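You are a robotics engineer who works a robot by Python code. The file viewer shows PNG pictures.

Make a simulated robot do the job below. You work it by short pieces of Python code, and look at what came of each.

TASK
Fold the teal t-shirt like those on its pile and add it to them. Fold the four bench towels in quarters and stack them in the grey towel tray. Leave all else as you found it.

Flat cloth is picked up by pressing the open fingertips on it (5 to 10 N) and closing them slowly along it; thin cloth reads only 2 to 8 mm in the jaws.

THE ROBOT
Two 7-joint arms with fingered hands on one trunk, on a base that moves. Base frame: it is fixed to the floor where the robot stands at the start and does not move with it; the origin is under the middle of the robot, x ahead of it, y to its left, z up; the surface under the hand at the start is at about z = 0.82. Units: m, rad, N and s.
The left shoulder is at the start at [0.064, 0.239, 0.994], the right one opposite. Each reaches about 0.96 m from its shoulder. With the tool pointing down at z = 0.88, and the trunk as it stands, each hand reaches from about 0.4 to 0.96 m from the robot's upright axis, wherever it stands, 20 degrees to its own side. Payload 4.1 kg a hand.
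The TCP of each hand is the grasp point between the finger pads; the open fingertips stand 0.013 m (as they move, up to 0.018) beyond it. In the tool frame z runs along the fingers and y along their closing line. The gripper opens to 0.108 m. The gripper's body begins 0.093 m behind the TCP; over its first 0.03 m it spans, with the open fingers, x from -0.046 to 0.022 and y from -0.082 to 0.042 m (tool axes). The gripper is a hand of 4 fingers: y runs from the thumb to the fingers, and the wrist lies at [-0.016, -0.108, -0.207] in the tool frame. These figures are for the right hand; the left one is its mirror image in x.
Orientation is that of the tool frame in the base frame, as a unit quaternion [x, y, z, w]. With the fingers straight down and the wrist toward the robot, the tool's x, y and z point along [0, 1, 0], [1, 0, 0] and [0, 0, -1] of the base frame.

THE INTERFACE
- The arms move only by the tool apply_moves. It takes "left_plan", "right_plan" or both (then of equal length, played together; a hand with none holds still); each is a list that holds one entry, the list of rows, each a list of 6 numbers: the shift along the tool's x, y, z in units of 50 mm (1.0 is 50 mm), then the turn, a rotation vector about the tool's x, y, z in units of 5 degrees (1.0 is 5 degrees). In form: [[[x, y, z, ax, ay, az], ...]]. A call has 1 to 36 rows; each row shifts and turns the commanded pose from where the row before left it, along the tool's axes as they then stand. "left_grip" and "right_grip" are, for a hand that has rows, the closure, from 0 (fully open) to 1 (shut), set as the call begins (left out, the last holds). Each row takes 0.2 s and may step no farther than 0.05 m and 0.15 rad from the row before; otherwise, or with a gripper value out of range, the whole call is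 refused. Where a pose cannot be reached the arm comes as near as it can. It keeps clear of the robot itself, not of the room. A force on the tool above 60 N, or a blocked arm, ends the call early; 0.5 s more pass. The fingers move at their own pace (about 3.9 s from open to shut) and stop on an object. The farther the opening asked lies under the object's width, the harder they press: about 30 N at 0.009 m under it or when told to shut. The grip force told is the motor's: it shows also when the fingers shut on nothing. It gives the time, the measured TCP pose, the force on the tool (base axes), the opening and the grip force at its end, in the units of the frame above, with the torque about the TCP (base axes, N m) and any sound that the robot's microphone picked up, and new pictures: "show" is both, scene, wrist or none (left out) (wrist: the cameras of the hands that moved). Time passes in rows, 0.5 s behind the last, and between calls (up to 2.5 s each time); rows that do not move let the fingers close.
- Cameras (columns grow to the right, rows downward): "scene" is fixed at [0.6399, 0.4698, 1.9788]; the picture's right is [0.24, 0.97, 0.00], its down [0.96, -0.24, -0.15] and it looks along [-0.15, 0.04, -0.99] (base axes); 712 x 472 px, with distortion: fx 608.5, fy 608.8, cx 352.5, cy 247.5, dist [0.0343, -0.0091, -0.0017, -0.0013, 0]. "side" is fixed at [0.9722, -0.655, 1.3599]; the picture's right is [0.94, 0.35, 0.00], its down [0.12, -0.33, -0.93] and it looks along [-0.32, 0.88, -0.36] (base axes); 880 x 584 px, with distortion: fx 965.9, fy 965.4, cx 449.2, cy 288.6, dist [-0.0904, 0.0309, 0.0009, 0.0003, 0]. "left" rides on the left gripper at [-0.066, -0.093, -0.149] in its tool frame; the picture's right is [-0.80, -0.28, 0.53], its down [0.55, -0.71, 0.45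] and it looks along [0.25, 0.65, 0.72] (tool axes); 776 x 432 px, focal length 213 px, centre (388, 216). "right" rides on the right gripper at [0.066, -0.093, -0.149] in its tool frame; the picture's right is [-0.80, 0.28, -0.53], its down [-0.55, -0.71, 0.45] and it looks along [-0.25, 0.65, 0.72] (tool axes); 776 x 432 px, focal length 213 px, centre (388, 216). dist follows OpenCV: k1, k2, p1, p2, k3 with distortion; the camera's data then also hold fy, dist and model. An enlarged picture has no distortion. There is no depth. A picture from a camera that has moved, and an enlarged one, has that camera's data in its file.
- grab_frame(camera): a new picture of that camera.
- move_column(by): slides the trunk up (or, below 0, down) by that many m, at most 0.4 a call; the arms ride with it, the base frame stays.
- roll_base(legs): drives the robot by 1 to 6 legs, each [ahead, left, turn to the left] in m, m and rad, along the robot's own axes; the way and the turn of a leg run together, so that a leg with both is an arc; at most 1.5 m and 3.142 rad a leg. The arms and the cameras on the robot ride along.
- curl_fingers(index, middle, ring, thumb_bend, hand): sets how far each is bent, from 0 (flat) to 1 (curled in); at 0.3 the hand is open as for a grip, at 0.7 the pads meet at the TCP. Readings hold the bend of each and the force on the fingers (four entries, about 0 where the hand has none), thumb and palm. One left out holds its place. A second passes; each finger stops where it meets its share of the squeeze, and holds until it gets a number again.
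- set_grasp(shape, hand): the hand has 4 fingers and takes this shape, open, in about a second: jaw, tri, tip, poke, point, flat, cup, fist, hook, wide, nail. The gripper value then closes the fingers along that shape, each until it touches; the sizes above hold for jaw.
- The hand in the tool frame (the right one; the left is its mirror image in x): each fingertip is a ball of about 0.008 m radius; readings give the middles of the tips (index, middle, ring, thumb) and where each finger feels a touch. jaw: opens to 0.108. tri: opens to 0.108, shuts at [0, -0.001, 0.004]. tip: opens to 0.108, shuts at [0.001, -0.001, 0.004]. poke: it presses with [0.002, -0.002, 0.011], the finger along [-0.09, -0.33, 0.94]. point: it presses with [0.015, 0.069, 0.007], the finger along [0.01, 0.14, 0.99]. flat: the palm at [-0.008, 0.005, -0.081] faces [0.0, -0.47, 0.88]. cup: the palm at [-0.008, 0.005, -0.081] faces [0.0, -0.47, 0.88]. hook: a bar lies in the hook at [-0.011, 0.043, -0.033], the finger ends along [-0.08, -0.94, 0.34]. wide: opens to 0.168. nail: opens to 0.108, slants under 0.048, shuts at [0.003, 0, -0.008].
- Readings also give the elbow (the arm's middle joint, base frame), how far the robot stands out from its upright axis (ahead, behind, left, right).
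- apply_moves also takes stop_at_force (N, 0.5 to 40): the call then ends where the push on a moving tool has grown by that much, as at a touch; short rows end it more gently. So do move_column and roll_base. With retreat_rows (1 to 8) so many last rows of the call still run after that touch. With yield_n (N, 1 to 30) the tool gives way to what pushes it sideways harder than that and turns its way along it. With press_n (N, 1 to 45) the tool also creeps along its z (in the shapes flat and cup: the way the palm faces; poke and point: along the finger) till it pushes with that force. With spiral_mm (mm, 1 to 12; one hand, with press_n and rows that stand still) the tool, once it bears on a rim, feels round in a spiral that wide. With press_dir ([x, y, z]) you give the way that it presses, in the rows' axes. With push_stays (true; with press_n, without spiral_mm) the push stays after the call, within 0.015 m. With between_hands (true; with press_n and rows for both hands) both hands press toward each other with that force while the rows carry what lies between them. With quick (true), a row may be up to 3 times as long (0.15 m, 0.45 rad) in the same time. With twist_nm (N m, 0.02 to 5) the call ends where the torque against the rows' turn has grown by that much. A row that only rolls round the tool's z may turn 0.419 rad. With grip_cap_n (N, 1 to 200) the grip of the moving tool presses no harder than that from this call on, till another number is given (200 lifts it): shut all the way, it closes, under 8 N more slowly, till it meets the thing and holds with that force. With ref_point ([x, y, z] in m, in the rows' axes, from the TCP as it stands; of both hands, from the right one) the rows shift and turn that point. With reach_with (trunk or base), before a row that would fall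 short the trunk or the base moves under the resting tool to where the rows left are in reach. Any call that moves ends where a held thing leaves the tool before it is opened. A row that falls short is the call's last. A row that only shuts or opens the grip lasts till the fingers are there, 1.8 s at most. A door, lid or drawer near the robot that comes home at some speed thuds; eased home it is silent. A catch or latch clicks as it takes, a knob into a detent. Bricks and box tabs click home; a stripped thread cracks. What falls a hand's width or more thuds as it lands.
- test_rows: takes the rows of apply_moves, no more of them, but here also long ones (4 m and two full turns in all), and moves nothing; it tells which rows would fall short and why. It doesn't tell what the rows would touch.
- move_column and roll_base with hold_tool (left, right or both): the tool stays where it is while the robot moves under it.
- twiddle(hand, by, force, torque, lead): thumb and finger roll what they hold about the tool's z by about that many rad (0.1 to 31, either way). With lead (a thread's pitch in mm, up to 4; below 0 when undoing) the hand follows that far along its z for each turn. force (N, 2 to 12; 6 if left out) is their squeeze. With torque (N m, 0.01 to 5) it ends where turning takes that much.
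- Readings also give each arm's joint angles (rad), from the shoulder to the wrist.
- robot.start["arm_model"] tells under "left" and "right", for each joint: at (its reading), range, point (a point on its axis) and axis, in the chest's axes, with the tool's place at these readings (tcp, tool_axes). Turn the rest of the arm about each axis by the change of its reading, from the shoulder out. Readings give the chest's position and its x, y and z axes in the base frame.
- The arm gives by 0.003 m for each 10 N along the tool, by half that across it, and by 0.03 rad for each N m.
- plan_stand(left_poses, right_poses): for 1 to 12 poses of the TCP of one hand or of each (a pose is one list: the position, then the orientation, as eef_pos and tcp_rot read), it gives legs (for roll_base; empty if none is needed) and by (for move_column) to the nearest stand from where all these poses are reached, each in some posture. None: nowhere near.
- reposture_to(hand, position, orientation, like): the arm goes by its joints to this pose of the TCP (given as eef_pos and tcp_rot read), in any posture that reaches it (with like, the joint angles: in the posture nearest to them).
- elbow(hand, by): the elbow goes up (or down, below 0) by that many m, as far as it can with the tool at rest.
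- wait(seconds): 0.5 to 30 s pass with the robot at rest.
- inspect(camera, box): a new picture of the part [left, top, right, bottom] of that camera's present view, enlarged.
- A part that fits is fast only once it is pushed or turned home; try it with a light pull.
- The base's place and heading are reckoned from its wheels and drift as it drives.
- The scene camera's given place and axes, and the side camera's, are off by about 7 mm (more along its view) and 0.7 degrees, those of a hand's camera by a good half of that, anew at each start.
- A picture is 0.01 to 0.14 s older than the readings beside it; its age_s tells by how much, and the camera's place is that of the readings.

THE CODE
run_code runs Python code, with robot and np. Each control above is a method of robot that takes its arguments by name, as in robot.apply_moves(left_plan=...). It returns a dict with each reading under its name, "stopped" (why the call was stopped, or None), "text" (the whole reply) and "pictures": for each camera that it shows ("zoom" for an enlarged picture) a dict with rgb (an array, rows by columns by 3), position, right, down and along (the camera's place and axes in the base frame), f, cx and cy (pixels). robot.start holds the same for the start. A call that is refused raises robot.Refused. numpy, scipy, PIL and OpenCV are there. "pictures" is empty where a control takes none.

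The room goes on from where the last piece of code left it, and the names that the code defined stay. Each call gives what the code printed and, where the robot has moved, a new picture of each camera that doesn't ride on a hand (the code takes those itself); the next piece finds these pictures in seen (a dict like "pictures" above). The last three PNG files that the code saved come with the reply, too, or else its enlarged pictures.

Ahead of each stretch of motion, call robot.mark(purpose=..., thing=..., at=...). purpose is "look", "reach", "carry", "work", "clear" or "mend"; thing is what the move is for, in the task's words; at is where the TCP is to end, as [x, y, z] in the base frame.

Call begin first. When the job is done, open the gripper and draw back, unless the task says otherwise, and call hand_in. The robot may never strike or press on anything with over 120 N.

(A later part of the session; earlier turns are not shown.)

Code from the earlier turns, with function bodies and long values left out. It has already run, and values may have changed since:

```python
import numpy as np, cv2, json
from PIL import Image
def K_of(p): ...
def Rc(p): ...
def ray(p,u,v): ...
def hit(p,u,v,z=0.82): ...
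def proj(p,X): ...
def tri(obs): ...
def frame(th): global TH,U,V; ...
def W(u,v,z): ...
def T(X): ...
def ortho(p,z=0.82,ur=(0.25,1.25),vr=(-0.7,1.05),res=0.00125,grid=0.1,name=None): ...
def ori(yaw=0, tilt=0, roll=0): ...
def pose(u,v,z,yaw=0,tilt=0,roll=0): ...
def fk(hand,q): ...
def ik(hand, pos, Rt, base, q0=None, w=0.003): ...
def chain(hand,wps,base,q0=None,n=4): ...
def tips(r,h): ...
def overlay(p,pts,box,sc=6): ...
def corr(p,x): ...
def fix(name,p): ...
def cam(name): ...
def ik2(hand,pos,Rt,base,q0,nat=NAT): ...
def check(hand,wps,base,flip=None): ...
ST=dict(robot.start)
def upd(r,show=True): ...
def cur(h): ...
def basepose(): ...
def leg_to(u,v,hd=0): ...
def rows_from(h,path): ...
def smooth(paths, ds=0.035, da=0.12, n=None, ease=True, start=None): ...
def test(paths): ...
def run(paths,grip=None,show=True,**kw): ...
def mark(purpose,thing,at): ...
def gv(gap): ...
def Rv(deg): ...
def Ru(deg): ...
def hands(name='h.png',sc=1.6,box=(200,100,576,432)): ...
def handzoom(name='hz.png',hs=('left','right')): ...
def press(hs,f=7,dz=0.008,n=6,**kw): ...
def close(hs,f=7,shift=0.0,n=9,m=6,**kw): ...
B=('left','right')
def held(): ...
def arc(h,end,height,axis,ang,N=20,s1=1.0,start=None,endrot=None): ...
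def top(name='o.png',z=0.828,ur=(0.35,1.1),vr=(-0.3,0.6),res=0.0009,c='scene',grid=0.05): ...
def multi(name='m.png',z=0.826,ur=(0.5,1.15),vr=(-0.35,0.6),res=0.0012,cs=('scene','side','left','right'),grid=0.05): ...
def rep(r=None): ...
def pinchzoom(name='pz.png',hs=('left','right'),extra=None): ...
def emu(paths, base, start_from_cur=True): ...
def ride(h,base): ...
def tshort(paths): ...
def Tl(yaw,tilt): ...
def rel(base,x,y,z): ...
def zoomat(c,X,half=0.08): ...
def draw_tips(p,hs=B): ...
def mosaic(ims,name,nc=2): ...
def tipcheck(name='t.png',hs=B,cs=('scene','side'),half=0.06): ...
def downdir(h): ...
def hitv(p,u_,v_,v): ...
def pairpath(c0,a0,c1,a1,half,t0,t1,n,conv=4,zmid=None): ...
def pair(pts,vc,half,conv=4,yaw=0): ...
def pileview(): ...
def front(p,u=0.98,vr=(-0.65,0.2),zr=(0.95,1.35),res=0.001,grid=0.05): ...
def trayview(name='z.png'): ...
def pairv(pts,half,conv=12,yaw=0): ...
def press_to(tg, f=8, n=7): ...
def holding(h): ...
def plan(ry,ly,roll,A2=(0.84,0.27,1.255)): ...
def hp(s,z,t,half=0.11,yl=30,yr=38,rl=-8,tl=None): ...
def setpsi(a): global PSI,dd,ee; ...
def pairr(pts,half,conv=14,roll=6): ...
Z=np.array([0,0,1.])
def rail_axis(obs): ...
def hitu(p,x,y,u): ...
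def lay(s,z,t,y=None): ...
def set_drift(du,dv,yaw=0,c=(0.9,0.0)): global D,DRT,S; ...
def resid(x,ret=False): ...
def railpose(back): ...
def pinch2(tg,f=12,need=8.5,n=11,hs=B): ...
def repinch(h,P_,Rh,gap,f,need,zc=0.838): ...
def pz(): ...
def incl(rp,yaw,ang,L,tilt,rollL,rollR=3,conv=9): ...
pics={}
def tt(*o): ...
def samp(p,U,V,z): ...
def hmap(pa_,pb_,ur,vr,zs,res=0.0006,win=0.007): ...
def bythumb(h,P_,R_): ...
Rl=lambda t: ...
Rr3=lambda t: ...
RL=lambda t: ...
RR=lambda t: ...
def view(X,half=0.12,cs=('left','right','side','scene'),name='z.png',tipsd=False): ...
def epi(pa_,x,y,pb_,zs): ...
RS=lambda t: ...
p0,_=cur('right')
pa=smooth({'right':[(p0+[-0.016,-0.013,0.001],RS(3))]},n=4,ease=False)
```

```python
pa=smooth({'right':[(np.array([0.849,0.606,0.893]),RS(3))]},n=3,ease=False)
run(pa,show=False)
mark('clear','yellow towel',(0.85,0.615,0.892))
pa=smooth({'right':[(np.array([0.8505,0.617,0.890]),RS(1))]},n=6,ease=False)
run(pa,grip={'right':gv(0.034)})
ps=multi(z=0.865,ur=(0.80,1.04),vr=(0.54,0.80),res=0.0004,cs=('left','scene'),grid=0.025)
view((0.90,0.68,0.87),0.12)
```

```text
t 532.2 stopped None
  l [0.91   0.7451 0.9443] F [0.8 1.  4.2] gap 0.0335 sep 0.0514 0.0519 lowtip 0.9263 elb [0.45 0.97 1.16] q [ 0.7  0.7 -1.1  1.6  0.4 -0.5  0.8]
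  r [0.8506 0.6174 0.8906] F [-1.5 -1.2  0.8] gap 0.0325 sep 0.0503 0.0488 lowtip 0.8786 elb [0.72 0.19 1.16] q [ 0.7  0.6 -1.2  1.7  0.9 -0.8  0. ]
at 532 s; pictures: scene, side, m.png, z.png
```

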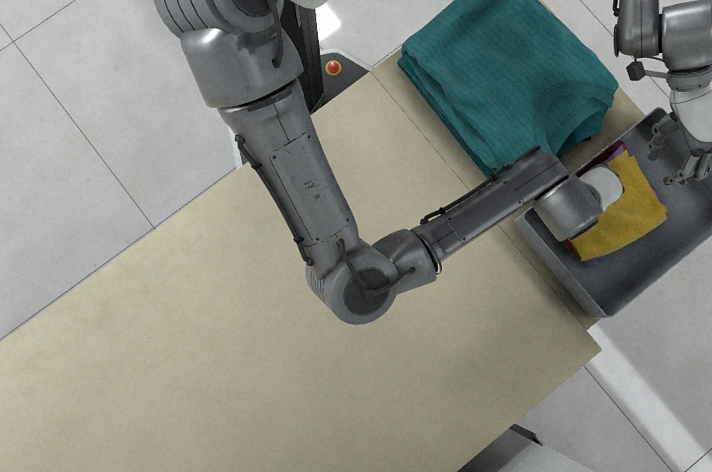

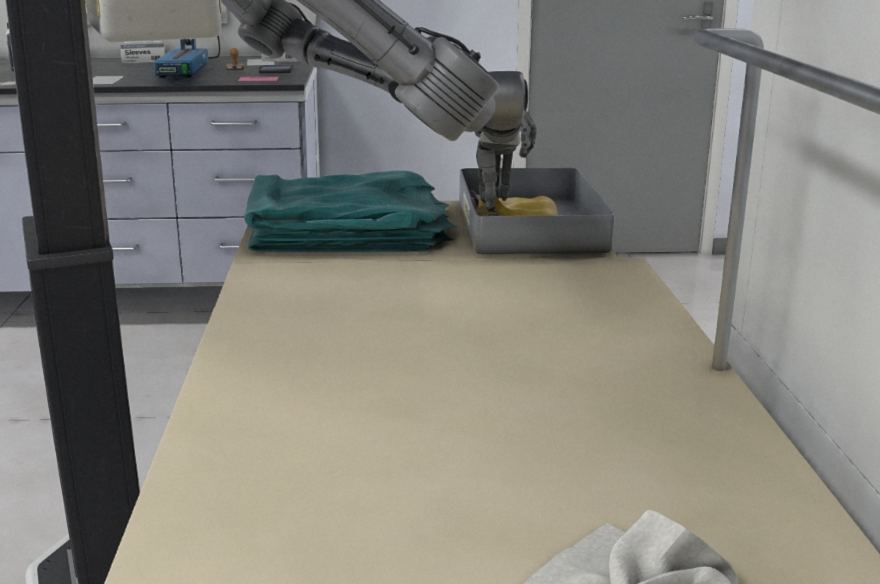

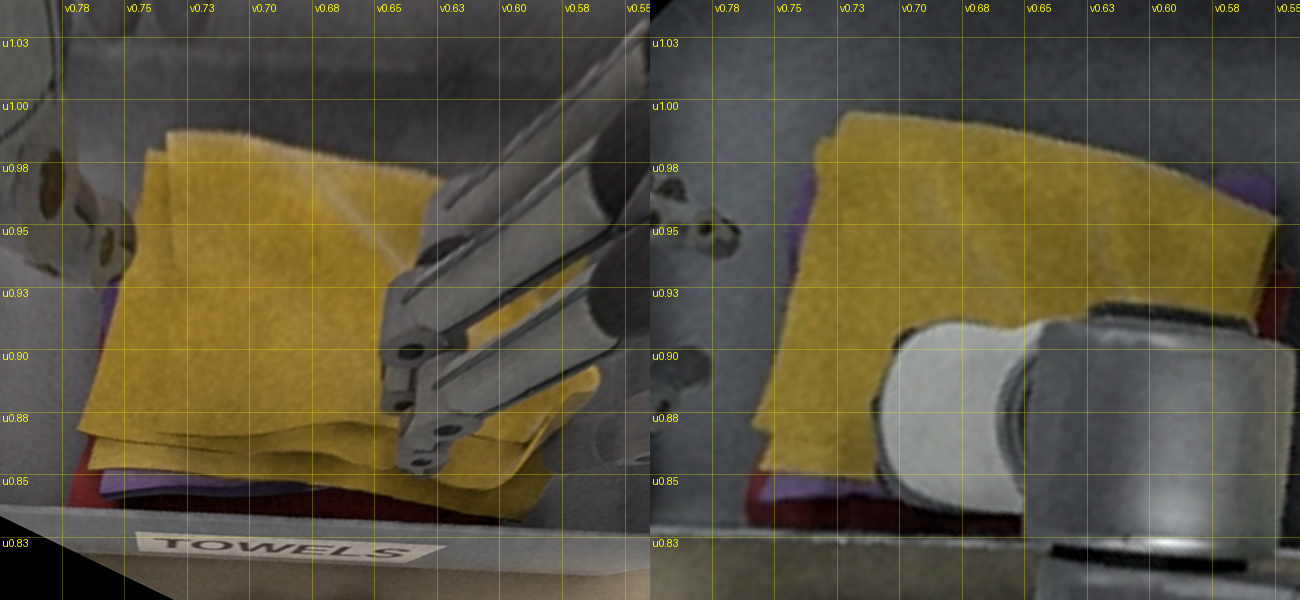

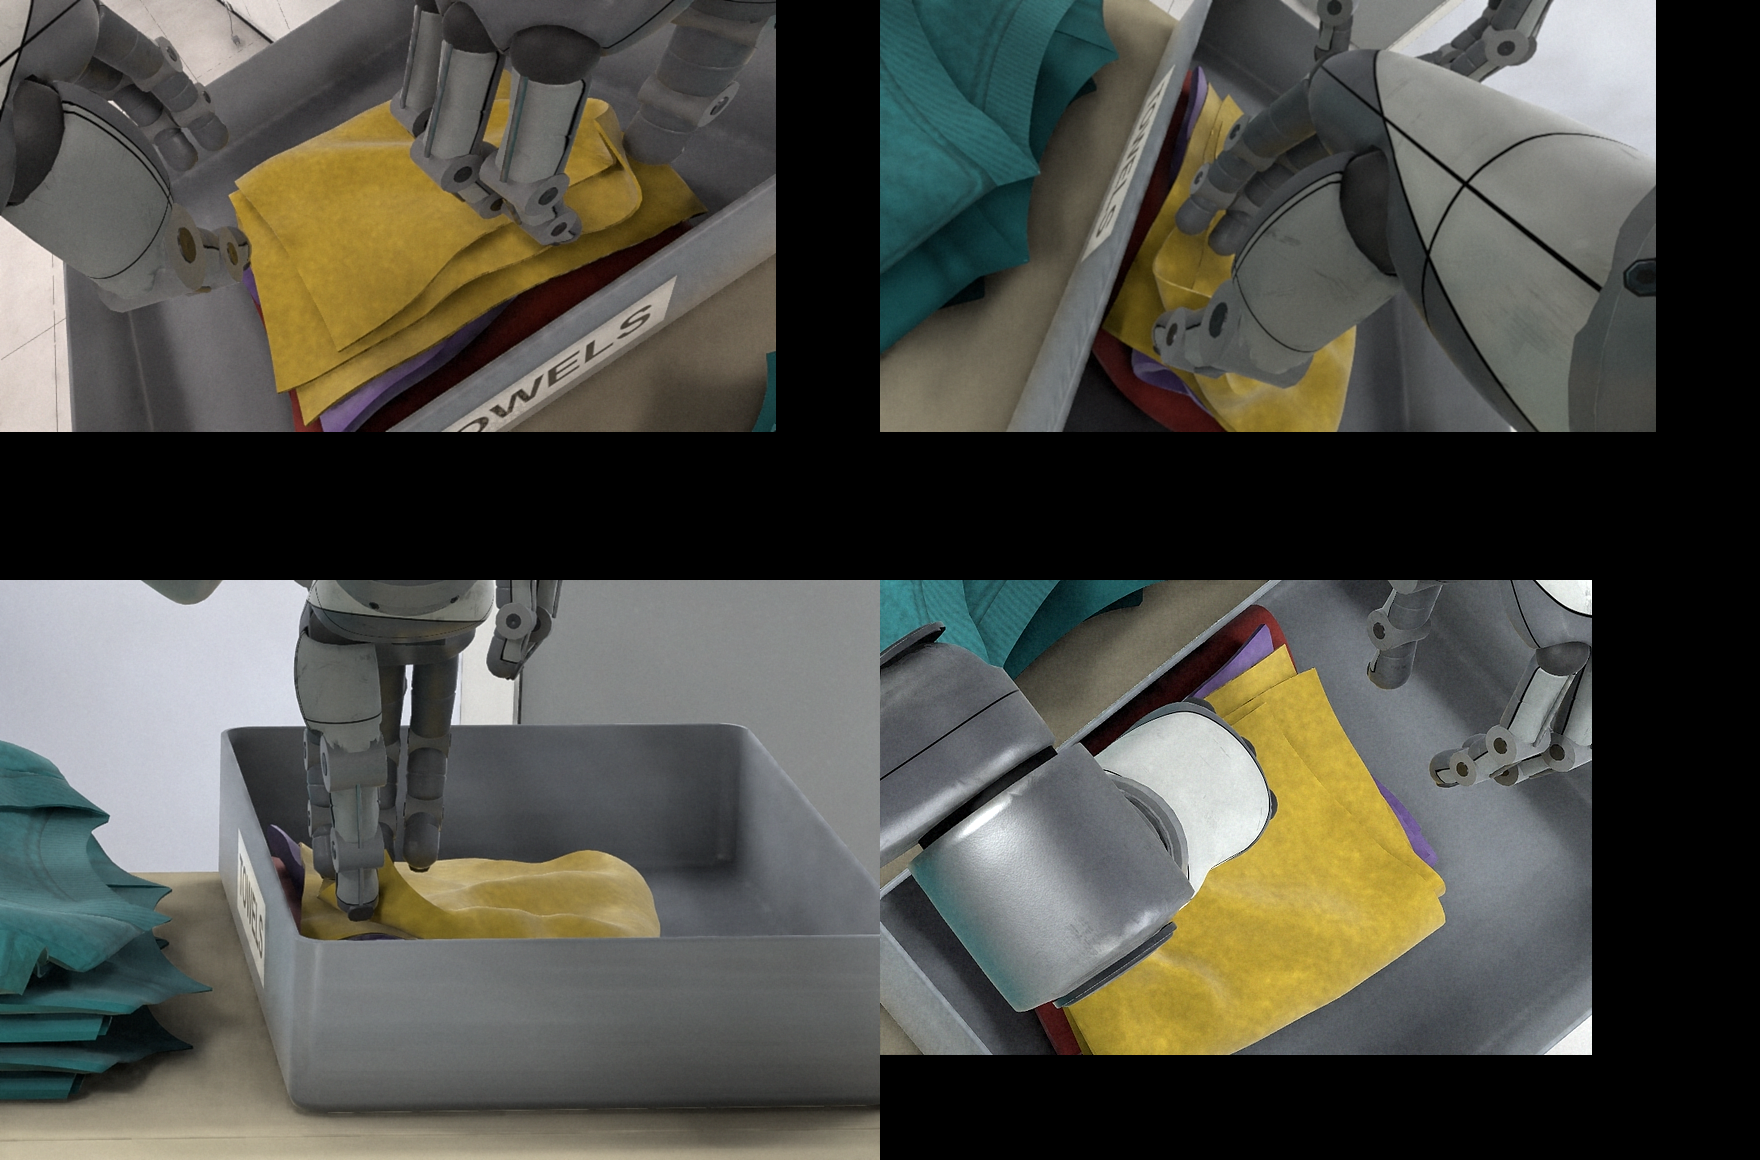

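```python
pl,Rl_=cur('left')
pa=smooth({'right':[(np.array([0.853,0.603,0.897]),RS(0)),(np.array([0.855,0.585,0.92]),RS(0)),(np.array([0.857,0.565,0.965]),ori(70,4,0))],
           'left':[(pl+[0,0.003,0.005],Rl_),(pl+[0,0.012,0.018],Rl_),(pl+[0.0,0.03,0.04],Rl_)]},ds=0.018)
if tshort(pa):
    mark('clear','yellow towel',(0.857,0.565,0.965))
    run(pa)
    ps=multi(z=0.865,ur=(0.80,1.04),vr=(0.54,0.80),res=0.0004,cs=('left','right'),grid=0.025)
    view((0.90,0.67,0.87),0.12)
```

```text
7 every row is in reach
t 534.1 stopped None
  l [0.9104 0.7747 0.984 ] F [-0.5 -0.1  2.3] gap 0.0335 sep 0.0514 0.0519 lowtip 0.9660 elb [0.45 0.99 1.2 ] q [ 0.7  0.8 -1.1  1.7  0.5 -0.5  0.8]
  r [0.8573 0.5645 0.9649] F [ 0.4  1.5 -1.1] gap 0.0325 sep 0.0503 0.0488 lowtip 0.9525 elb [0.7  0.12 1.17] q [ 0.6  0.7 -1.   1.9  0.7 -0.9  0.3]
at 534 s; pictures: scene, side, m.png, z.png
```

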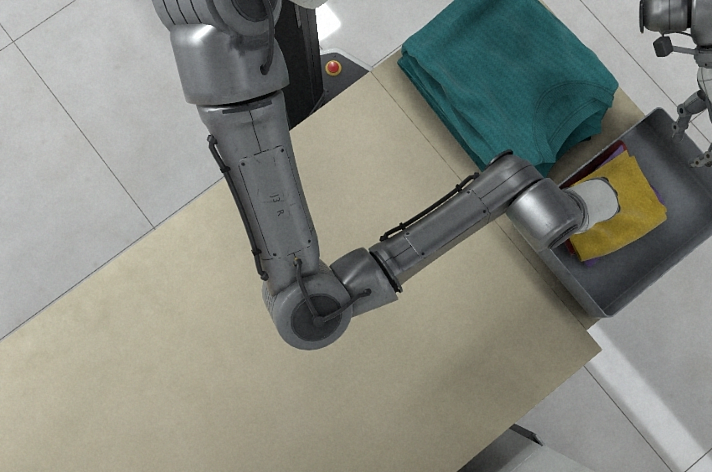

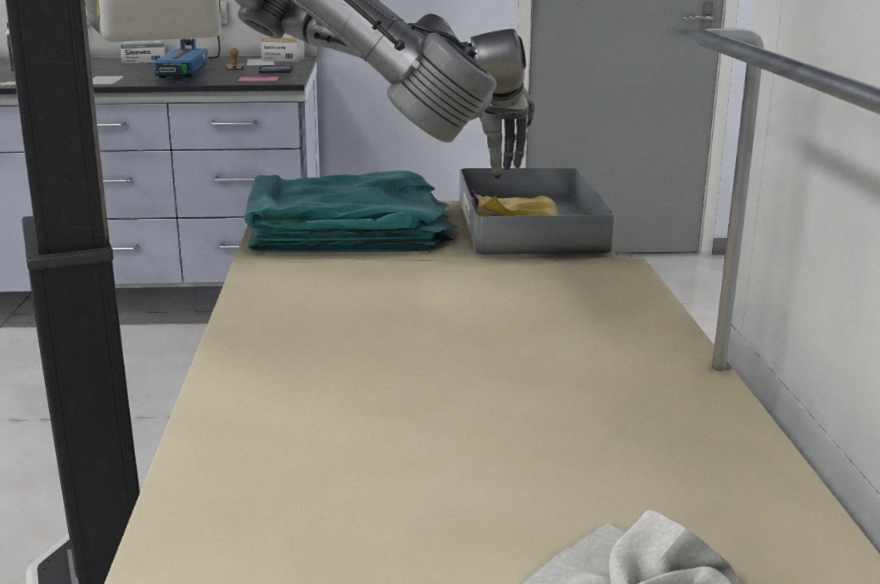

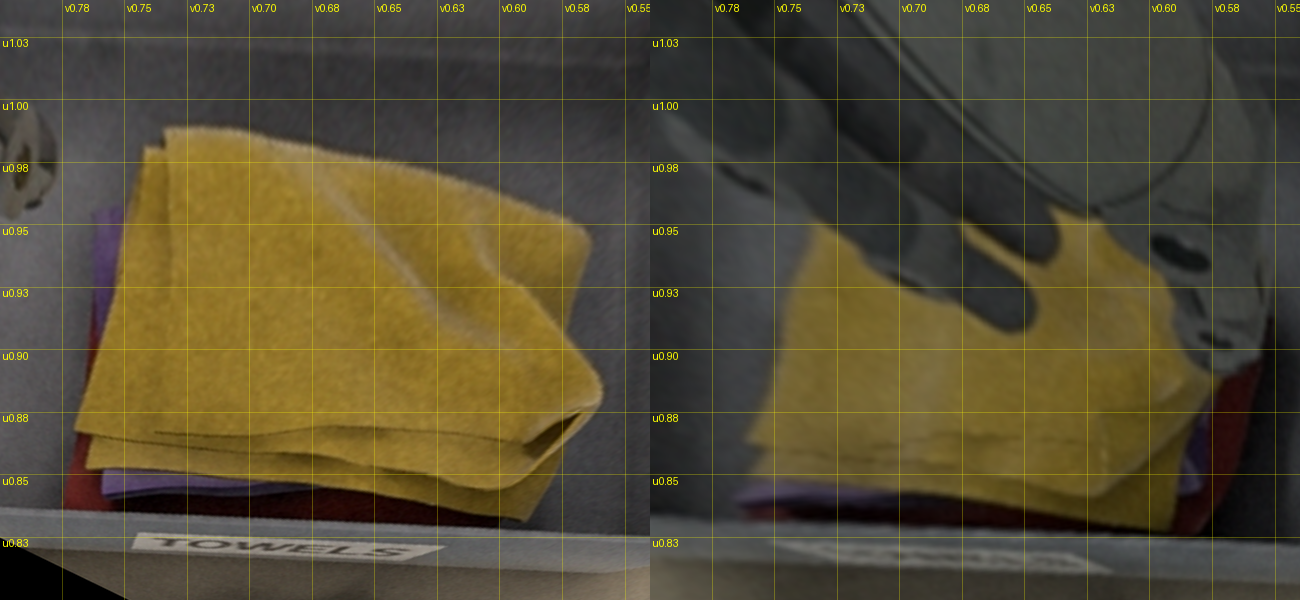

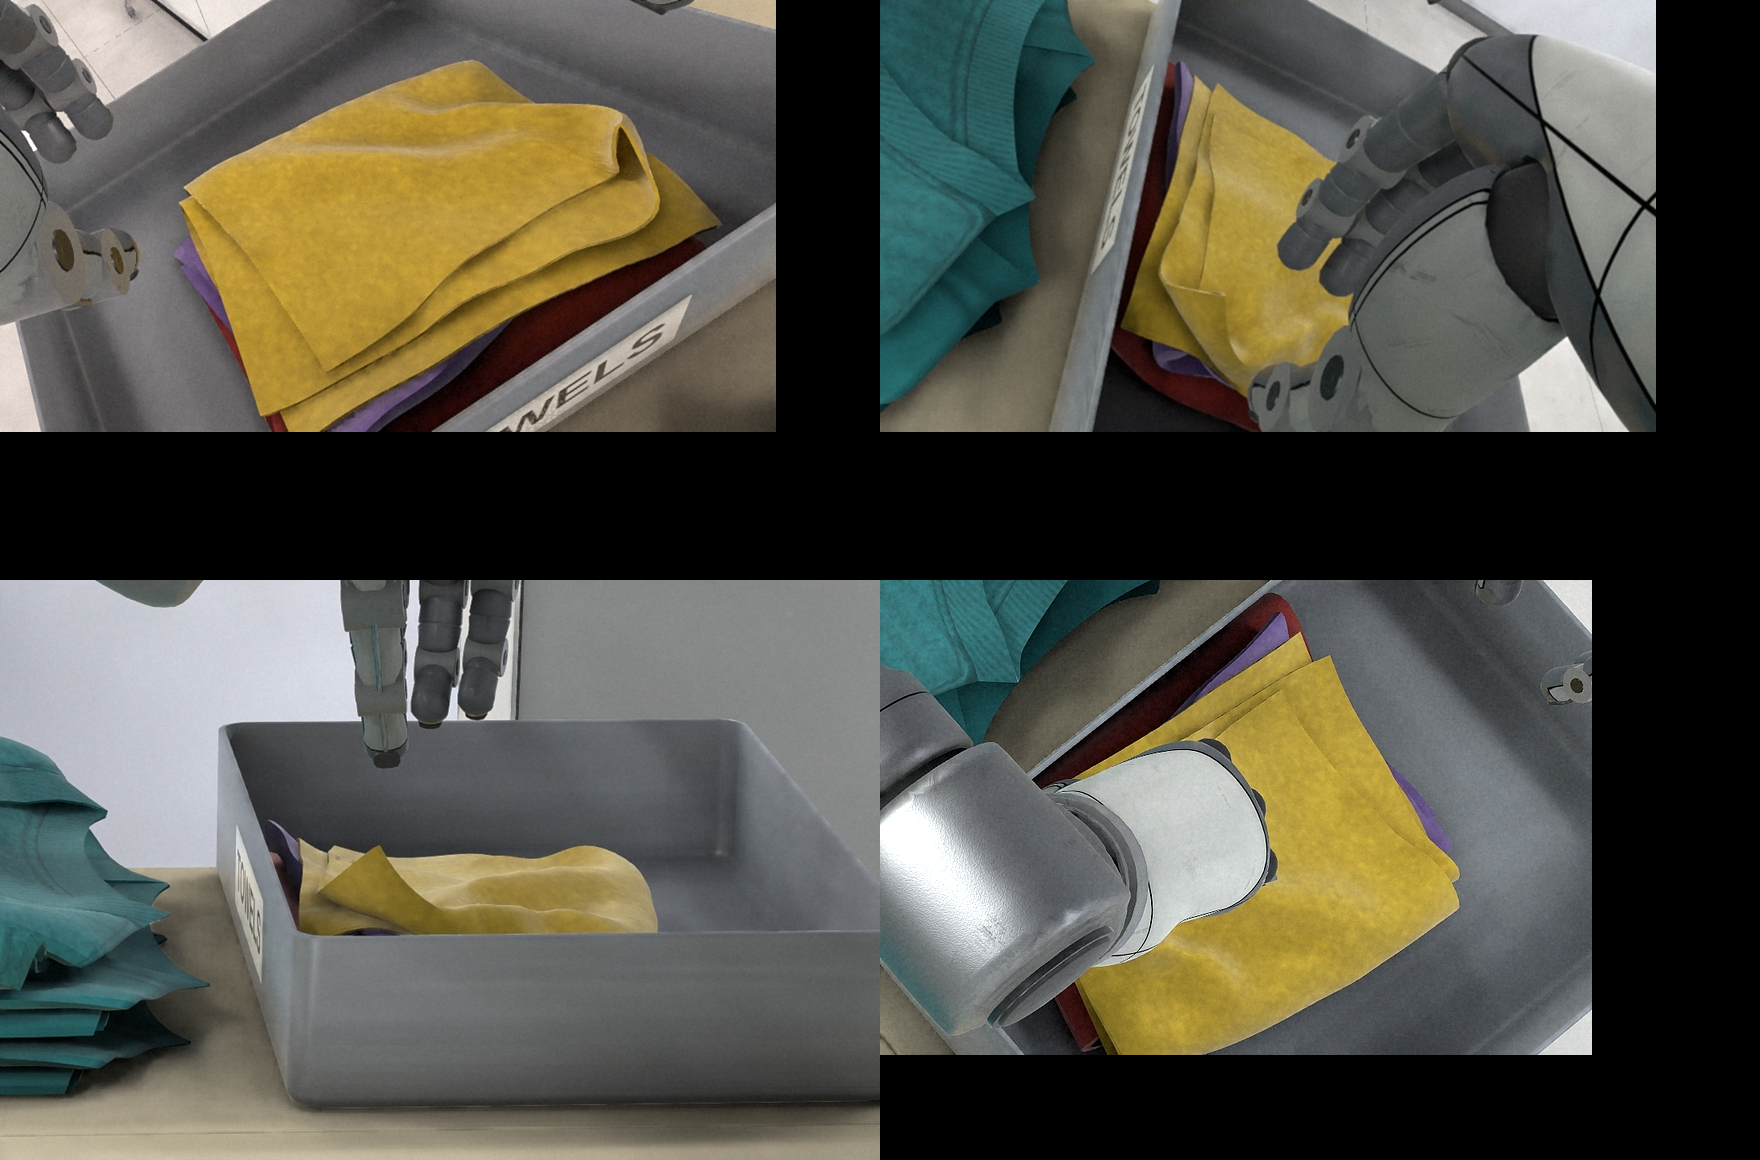

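```python
goal={'left':[(np.array([0.83,-0.275,1.01]),ori(-34,14,-3))],'right':[(np.array([0.715,-0.49,1.01]),ori(-18,14,3))]}
g=emu(goal,(0.11,-0.40,0))
print(g['left'][0][0],g['right'][0][0])
pa=smooth(g,ds=0.03,da=0.14)
if tshort(pa):
    mark('reach','white towel',(0.77,-0.385,1.01))
    run(pa,grip={h:gv(0.045) for h in B})
    upd(robot.roll_base(legs=[leg_to(0.125,0,0),[-0.015,-0.40,0]]))
    print(basepose())
    hands()
    ps=multi(z=0.826,ur=(0.60,1.05),vr=(-0.65,-0.15),res=0.0007,cs=('left','right','side'))
```

```text
[0.9215 0.7998 1.01  ] [0.877  0.5601 1.01  ]
11 every row is in reach
t 536.9 stopped None
  l [0.9217 0.8007 1.0105] F [ 0.6 -0.5  3. ] gap 0.0424 sep 0.0607 0.0610 lowtip 0.9918 elb [0.47 1.01 1.24] q [ 0.9  0.8 -1.2  1.7  0.6 -0.6  0.7]
  r [0.8762 0.5599 1.0098] F [-0.2  1.2 -1.3] gap 0.0413 sep 0.0610 0.0605 lowtip 0.9914 elb [0.6  0.24 1.06] q [ 0.4  0.3 -0.8  1.9 -0.3 -1.6  1.2]
t 542.3 stopped None
  l [ 0.8325 -0.2703  1.0109] F [-0.2  0.6  2.3] gap 0.0424 sep 0.0607 0.0610 lowtip 0.9921 elb [0.47 0.07 1.24] q [ 0.9  0.8 -1.2  1.7  0.6 -0.6  0.7]
  r [ 0.7159 -0.4844  1.0101] F [0.8 2.9 1.5] gap 0.0413 sep 0.0610 0.0605 lowtip 0.9917 elb [ 0.36 -0.7   1.06] q [ 0.4  0.3 -0.8  1.9 -0.3 -1.6  1.2]
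(np.float64(0.1101119993332991), np.float64(-0.39023089011868806), np.float64(0.09341051354690509), 1.3908)
at 542 s; pictures: scene, side, h.png, m.png
```

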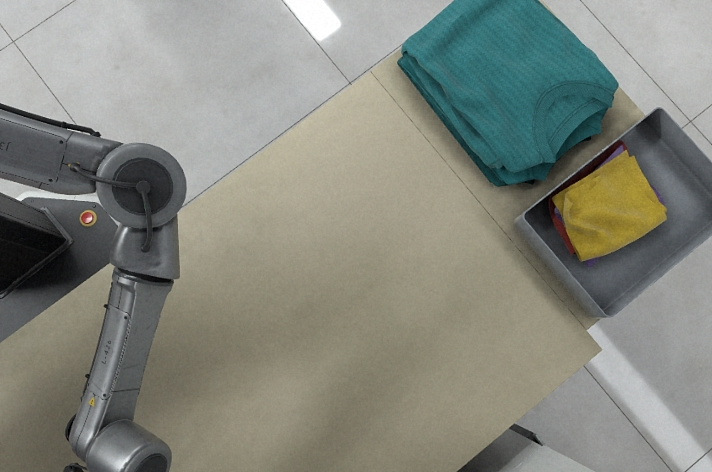

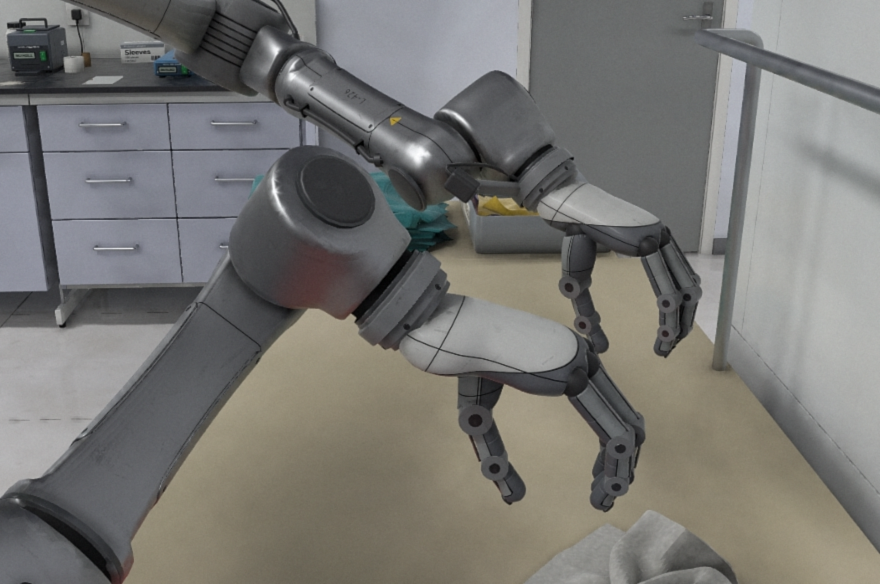

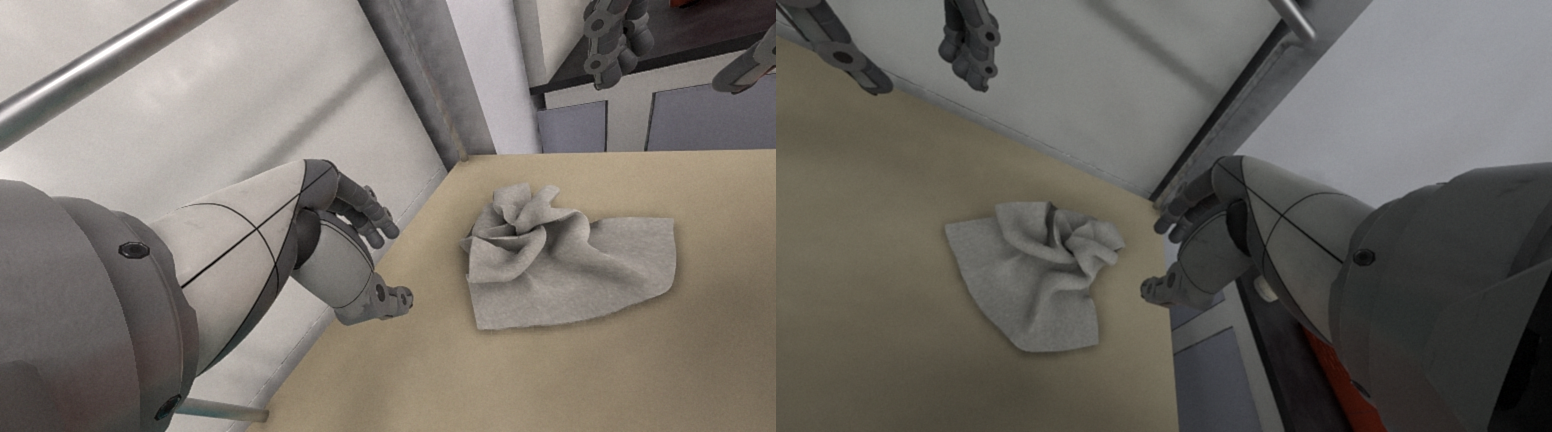

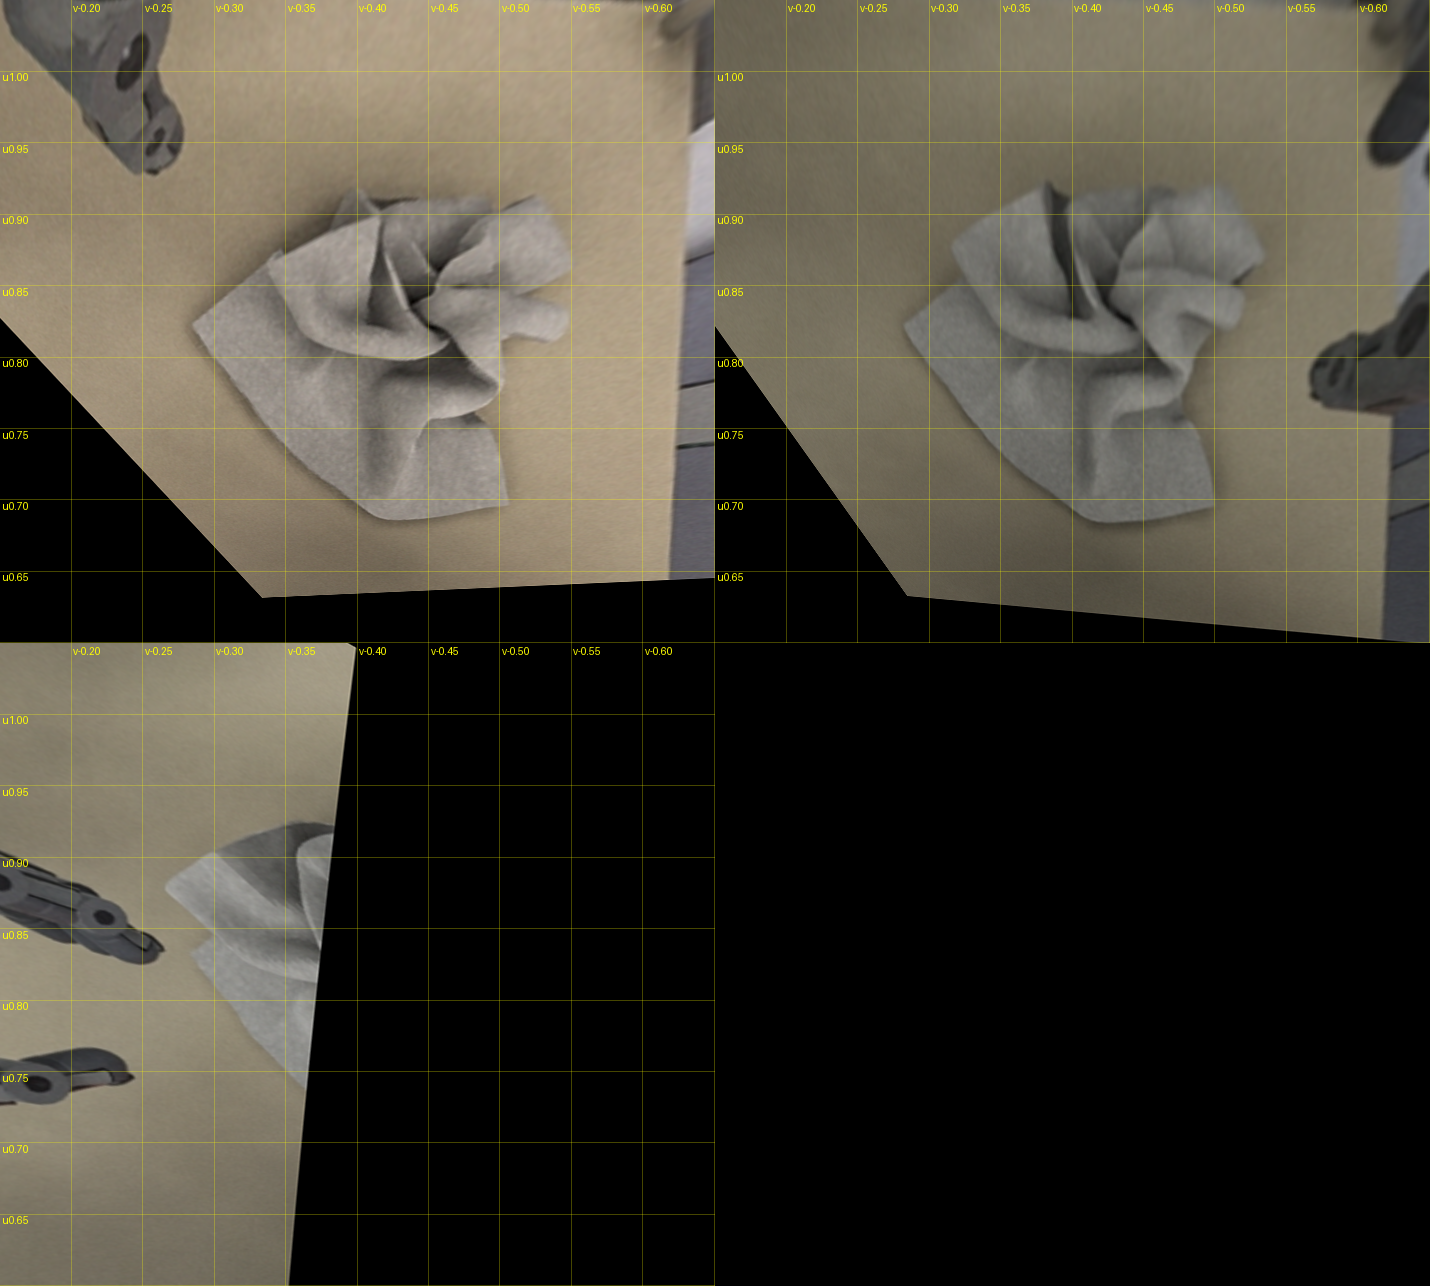

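```python
import linecache
ks=sorted([k for k in linecache.cache if k.startswith('code') and k[4:].isdigit()],key=lambda k:int(k[4:]))
print(len(ks))
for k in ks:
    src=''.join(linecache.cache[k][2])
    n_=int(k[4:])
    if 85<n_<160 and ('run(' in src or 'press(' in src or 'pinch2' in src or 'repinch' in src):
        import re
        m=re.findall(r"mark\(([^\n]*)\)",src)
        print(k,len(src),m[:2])
```

```text
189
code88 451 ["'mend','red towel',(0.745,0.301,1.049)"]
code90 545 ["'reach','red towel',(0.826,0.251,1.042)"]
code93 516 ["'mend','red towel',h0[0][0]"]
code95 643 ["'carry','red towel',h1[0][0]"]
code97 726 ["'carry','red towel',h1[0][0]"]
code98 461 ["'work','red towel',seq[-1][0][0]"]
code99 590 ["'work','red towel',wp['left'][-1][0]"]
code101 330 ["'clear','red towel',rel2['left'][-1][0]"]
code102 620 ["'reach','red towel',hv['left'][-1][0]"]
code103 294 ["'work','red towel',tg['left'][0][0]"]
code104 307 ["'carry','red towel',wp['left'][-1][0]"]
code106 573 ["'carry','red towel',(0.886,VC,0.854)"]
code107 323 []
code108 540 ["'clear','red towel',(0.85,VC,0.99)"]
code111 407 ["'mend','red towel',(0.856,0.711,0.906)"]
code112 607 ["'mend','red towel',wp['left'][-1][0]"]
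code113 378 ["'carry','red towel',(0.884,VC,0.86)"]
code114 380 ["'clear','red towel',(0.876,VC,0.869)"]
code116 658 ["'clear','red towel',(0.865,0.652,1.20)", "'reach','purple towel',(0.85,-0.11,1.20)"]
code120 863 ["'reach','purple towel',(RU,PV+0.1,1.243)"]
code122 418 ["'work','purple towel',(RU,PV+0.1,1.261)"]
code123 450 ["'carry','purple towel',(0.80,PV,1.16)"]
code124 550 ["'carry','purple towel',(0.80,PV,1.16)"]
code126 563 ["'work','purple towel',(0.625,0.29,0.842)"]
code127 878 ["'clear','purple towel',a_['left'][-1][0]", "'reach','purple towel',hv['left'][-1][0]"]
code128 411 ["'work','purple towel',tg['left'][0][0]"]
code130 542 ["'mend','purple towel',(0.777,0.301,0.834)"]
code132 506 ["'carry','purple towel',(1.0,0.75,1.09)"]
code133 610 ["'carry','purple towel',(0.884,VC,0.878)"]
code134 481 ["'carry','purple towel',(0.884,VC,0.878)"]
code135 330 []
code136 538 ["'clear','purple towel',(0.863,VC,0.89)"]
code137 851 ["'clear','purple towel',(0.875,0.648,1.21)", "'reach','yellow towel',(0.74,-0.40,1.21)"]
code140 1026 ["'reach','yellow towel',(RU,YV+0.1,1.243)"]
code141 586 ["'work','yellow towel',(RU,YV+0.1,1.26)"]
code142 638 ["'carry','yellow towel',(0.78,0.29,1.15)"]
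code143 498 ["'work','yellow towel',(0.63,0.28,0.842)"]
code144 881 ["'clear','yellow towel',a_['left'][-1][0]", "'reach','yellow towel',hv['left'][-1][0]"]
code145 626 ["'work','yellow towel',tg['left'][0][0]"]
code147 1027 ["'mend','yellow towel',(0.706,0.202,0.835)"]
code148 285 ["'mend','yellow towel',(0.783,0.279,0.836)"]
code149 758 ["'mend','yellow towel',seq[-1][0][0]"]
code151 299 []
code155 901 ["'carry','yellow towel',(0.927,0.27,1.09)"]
at 542 s; pictures: none, as the robot has not moved
```

```python
def hmap2(pa_,pb_,ur,vr,zs,res=0.0008,win=0.005):
    Ug,Vg,Hm,Cm=hmap(pa_,pb_,ur,vr,zs,res,win); return Ug,Vg,Hm,Cm
view((0.82,-0.34,0.83),0.09,cs=('left','right','side'))
Ug,Vg,Hm,Cm=hmap2(pics['left'],pics['right'],(0.76,0.92),(-0.42,-0.27),np.arange(0.816,0.90,0.002))
vs=np.arange(-0.28,-0.415,-0.01)
print('      '+' '.join('%5.2f'%v for v in vs))
for u in np.arange(0.91,0.76,-0.01):
    i=np.argmin(abs(Ug[:,0]-u));print('%.3f '%u+' '.join(('%5.3f'%Hm[i,np.argmin(abs(Vg[0]-v))] if Cm[i,np.argmin(abs(Vg[0]-v))]>0.5 else '  -  ') for v in vs))
```

```text
-0.28 -0.29 -0.30 -0.31 -0.32 -0.33 -0.34 -0.35 -0.36 -0.37 -0.38 -0.39 -0.40 -0.41
0.910   -     -     -     -     -     -     -     -     -     -     -     -     -     -  
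0.900   -     -     -     -     -     -     -     -     -     -     -     -     -     -  
0.890   -     -     -     -     -     -     -     -     -     -     -     -     -     -  
0.880   -     -     -     -     -     -     -     -     -     -     -     -     -     -  
0.870   -     -     -     -     -     -     -     -     -     -     -     -     -     -  
0.860   -     -     -   0.826   -     -   0.874 0.876 0.876 0.880   -   0.884   -     -  
0.850   -   0.826 0.828 0.828 0.826 0.874 0.874 0.876 0.876 0.880   -   0.888   -     -  
0.840 0.826 0.828 0.828 0.828 0.828 0.866 0.874 0.876 0.878 0.874 0.892 0.892 0.868 0.868
0.830 0.828 0.828 0.828 0.828   -   0.868 0.866   -     -   0.862 0.896 0.896 0.848 0.866
0.820 0.830 0.828 0.828   -     -   0.868 0.866 0.866 0.868   -   0.898 0.900 0.842 0.862
0.810   -   0.832 0.832   -     -     -   0.862 0.860 0.862 0.824 0.900 0.900 0.842 0.844
0.800   -     -   0.836 0.842   -     -   0.860 0.862   -   0.832 0.834 0.900 0.836 0.840
0.790 0.878   -   0.838 0.838   -     -     -     -   0.832 0.836 0.834 0.900 0.900 0.828
0.780 0.880 0.882   -   0.838 0.836   -     -     -   0.834 0.834 0.832 0.830 0.830 0.830
0.770 0.882 0.884   -     -   0.836 0.836   -     -     -     -     -     -   0.832 0.834
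0.760 0.886 0.886 0.886   -   0.836 0.836   -     -     -     -     -     -     -     -
at 542 s; pictures: z.png
```

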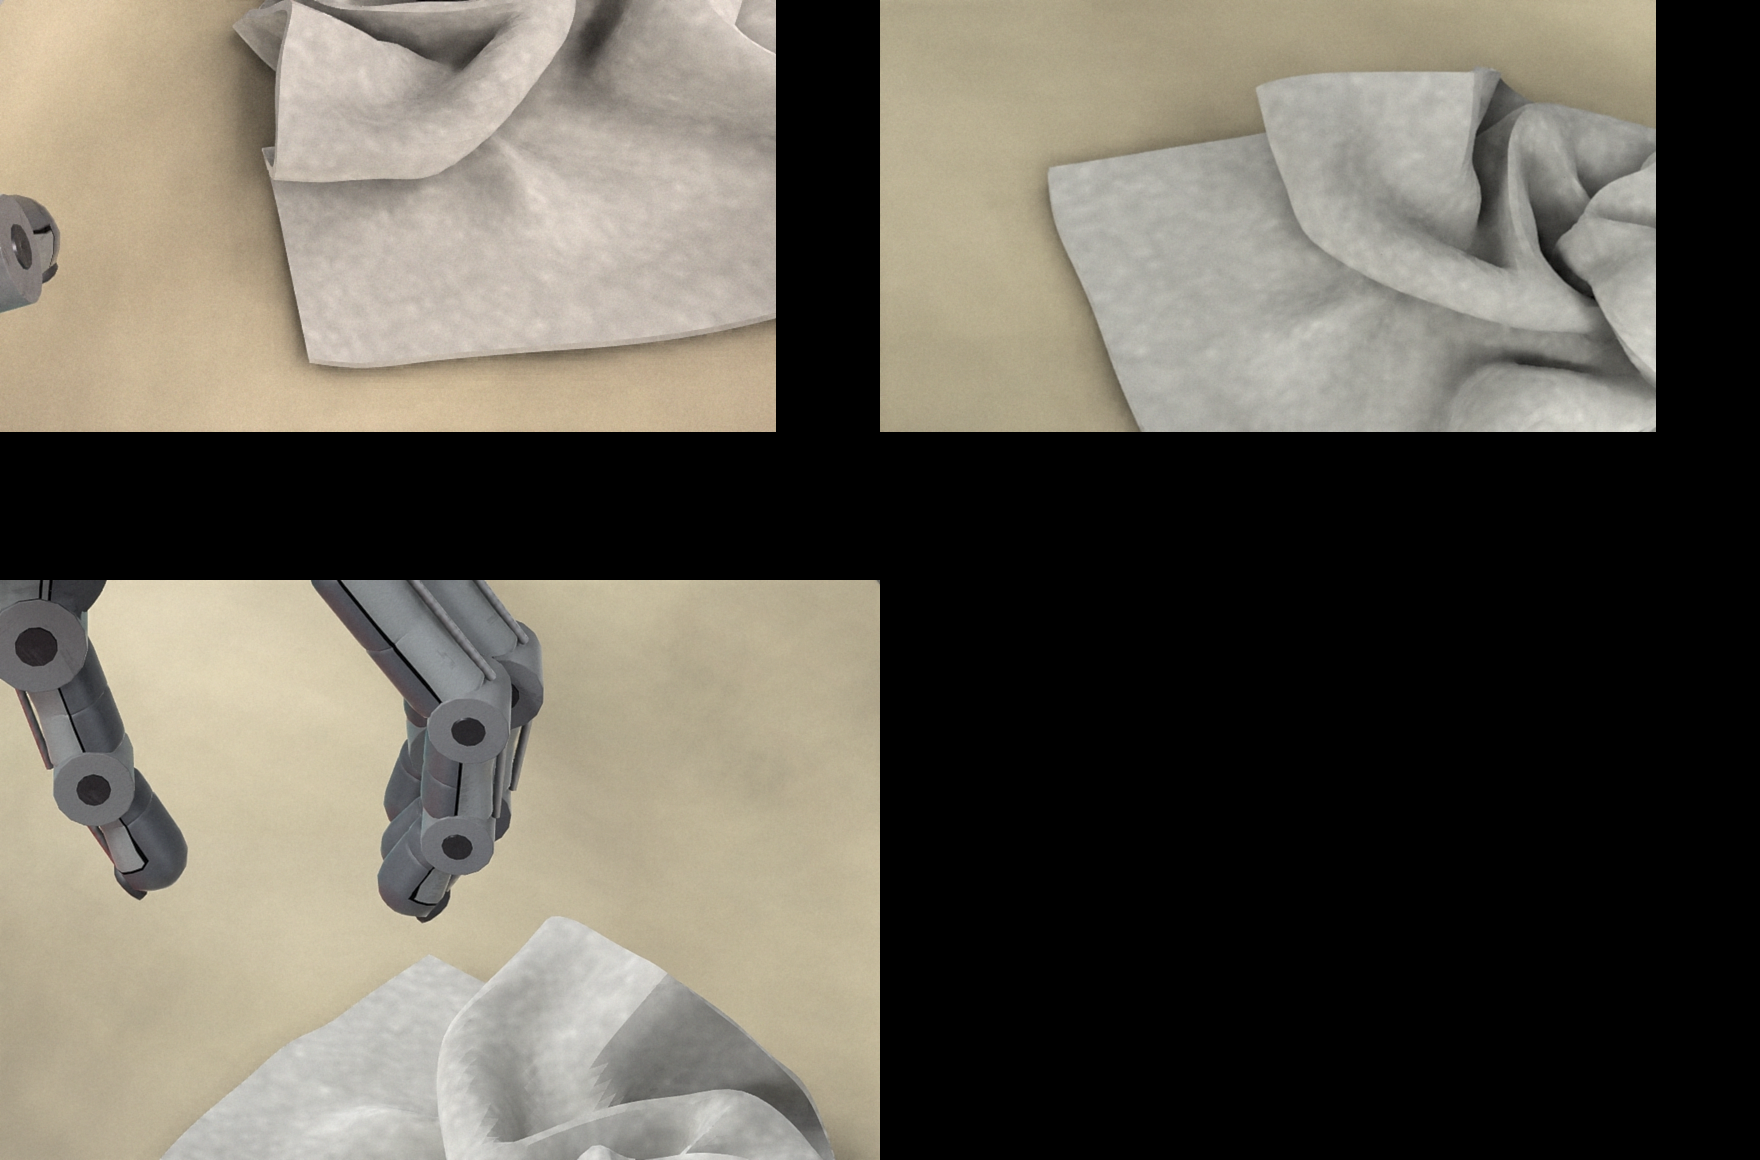

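```python
view((0.73,-0.47,0.83),0.09,cs=('left','right'))
Ug,Vg,Hm,Cm=hmap2(pics['left'],pics['right'],(0.67,0.81),(-0.53,-0.39),np.arange(0.816,0.90,0.002))
vs=np.arange(-0.40,-0.525,-0.01)
print('      '+' '.join('%5.2f'%v for v in vs))
for u in np.arange(0.80,0.675,-0.01):
    i=np.argmin(abs(Ug[:,0]-u));print('%.3f '%u+' '.join(('%5.3f'%Hm[i,np.argmin(abs(Vg[0]-v))] if Cm[i,np.argmin(abs(Vg[0]-v))]>0.5 else '  -  ') for v in vs))
```

```text
-0.40 -0.41 -0.42 -0.43 -0.44 -0.45 -0.46 -0.47 -0.48 -0.49 -0.50 -0.51 -0.52
0.800 0.834 0.834 0.832 0.832 0.822   -     -     -     -     -     -     -     -  
0.790 0.836 0.834 0.832 0.828 0.828 0.830   -     -     -     -     -     -     -  
0.780 0.836 0.830 0.830 0.832 0.834 0.834   -     -     -     -     -     -     -  
0.770 0.884 0.834 0.836 0.836 0.838 0.844 0.846   -   0.860   -     -     -     -  
0.760 0.884   -     -     -   0.846 0.846 0.848 0.826 0.824   -     -     -   0.822
0.750   -     -     -     -   0.846 0.846   -   0.826 0.832 0.844   -     -   0.822
0.740   -     -   0.856   -     -   0.846   -     -   0.842 0.842 0.838   -     -  
0.730 0.894 0.860 0.858   -     -     -     -     -   0.840 0.838 0.838 0.836   -  
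0.720   -     -     -     -     -     -     -     -     -   0.838 0.838 0.836   -  
0.710   -     -     -     -     -   0.830   -     -     -   0.838 0.836 0.836   -  
0.700   -     -     -     -     -     -     -   0.820 0.820 0.822 0.838 0.834   -  
0.690   -     -     -     -     -   0.820 0.820 0.820 0.820 0.822 0.822   -     -  
0.680   -   0.880 0.876 0.874 0.874 0.874 0.820 0.820 0.820   -     -     -     -
at 542 s; pictures: z.png
```

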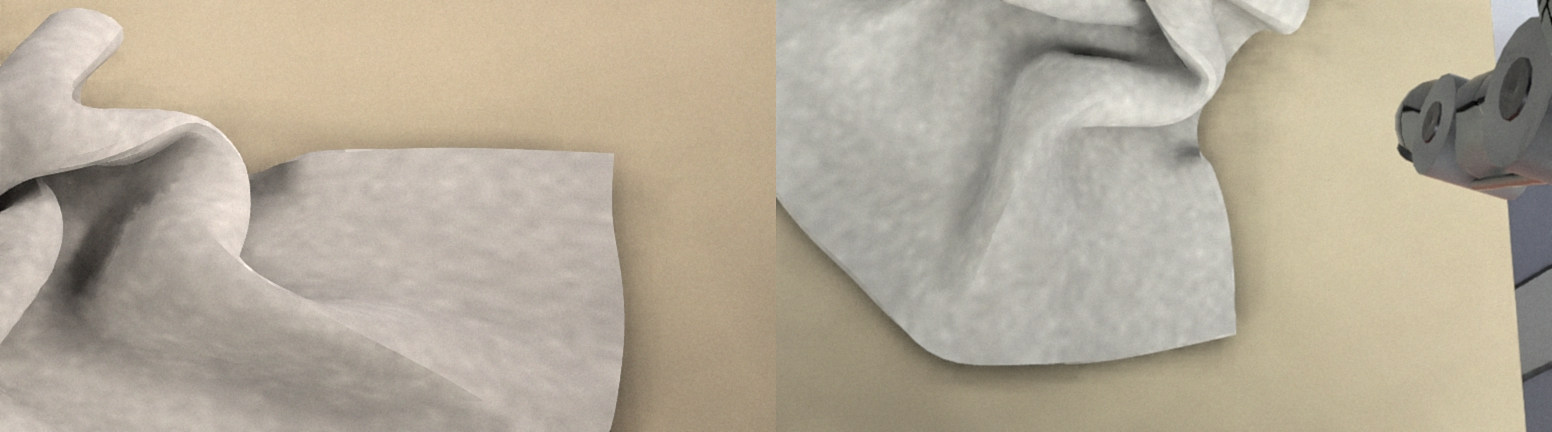

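```python
L,Rr2=pics['left'],pics['right']
print('B');tt((L,613,154),(Rr2,460,334))
print('edge bump');tt((L,305,153),(Rr2,424,155))
print('lobe');tt((L,200,120),(Rr2,440,95))
epi(L,245,258,[Rr2],(0.86,0.85,0.84))
epi(L,623,300,[Rr2],(0.835,0.83,0.825))
```

```text
B
[ 0.696 -0.499  0.831] [0.0011 0.0011]
edge bump
[ 0.747 -0.474  0.848] [0.001 0.001]
lobe
[ 0.77  -0.476  0.853] [0.0023 0.0023]
[ 0.749 -0.428  0.86 ] [array([302., 111.])]
[ 0.751 -0.435  0.85 ] [array([316., 122.])]
[ 0.753 -0.441  0.84 ] [array([328., 133.])]
[ 0.689 -0.454  0.835] [array([322., 342.])]
[ 0.689 -0.457  0.83 ] [array([329., 348.])]
[ 0.689 -0.461  0.825] [array([335., 354.])]
at 542 s; pictures: none, as the robot has not moved
```

```python
nl=np.array([0.62,-0.78,0]);nr=np.array([0.978,0.208,0])
PL=np.array([0.824,-0.3255,0]);PR=np.array([0.724,-0.4665,0])
OL=lambda t:ori(-50,t,-1);OR=lambda t:ori(12,t,1)
wp={'left':[(PL-0.045*nl+0.92*Z,OL(8)),(PL-0.04*nl+0.868*Z,OL(5)),(PL-0.012*nl+0.857*Z,OL(3)),(PL+0.85*Z,OL(1))],
    'right':[(PR-0.022*nr+0.92*Z,OR(8)),(PR-0.018*nr+0.872*Z,OR(5)),(PR-0.006*nr+0.857*Z,OR(3)),(PR+0.85*Z,OR(1))]}
pa=smooth(wp,ds=0.025)
if tshort(pa):
    mark('reach','white towel',(0.774,-0.396,0.838))
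    run(pa,grip={h:gv(0.04) for h in B})
    ims=[]
    for c,X in (('left',PL),('right',PR),('right',PL),('left',PR)):
        ims.append(Image.fromarray(zoomat(c,W(X[0],X[1],0.84),0.07)['rgb']))
    mosaic(ims,'z.png')
    for h in B: print(np.round([T(x) for x in tips(ST,h)],3))
```

```text
11 every row is in reach
t 545.5 stopped None
  l [ 0.8242 -0.3253  0.8503] F [0.7 0.6 2.9] gap 0.0385 sep 0.0544 0.0558 lowtip 0.8375 elb [ 0.53 -0.05  1.24] q [ 1.1  0.5 -1.6  1.2  1.1 -0.3  0.3]
  r [ 0.7242 -0.4675  0.8494] F [ 0.5 -0.3  1.1] gap 0.0393 sep 0.0561 0.0566 lowtip 0.8368 elb [ 0.37 -0.74  1.07] q [ 0.4  0.4 -1.   1.6  0.1 -1.   0.9]
[[ 0.835 -0.351  0.848]
 [ 0.85  -0.341  0.848]
 [ 0.864 -0.33   0.851]
 [ 0.808 -0.303  0.846]]
[[ 0.75  -0.453  0.845]
 [ 0.754 -0.471  0.845]
 [ 0.758 -0.488  0.85 ]
 [ 0.697 -0.475  0.846]]
at 547 s; pictures: scene, side, z.png
```

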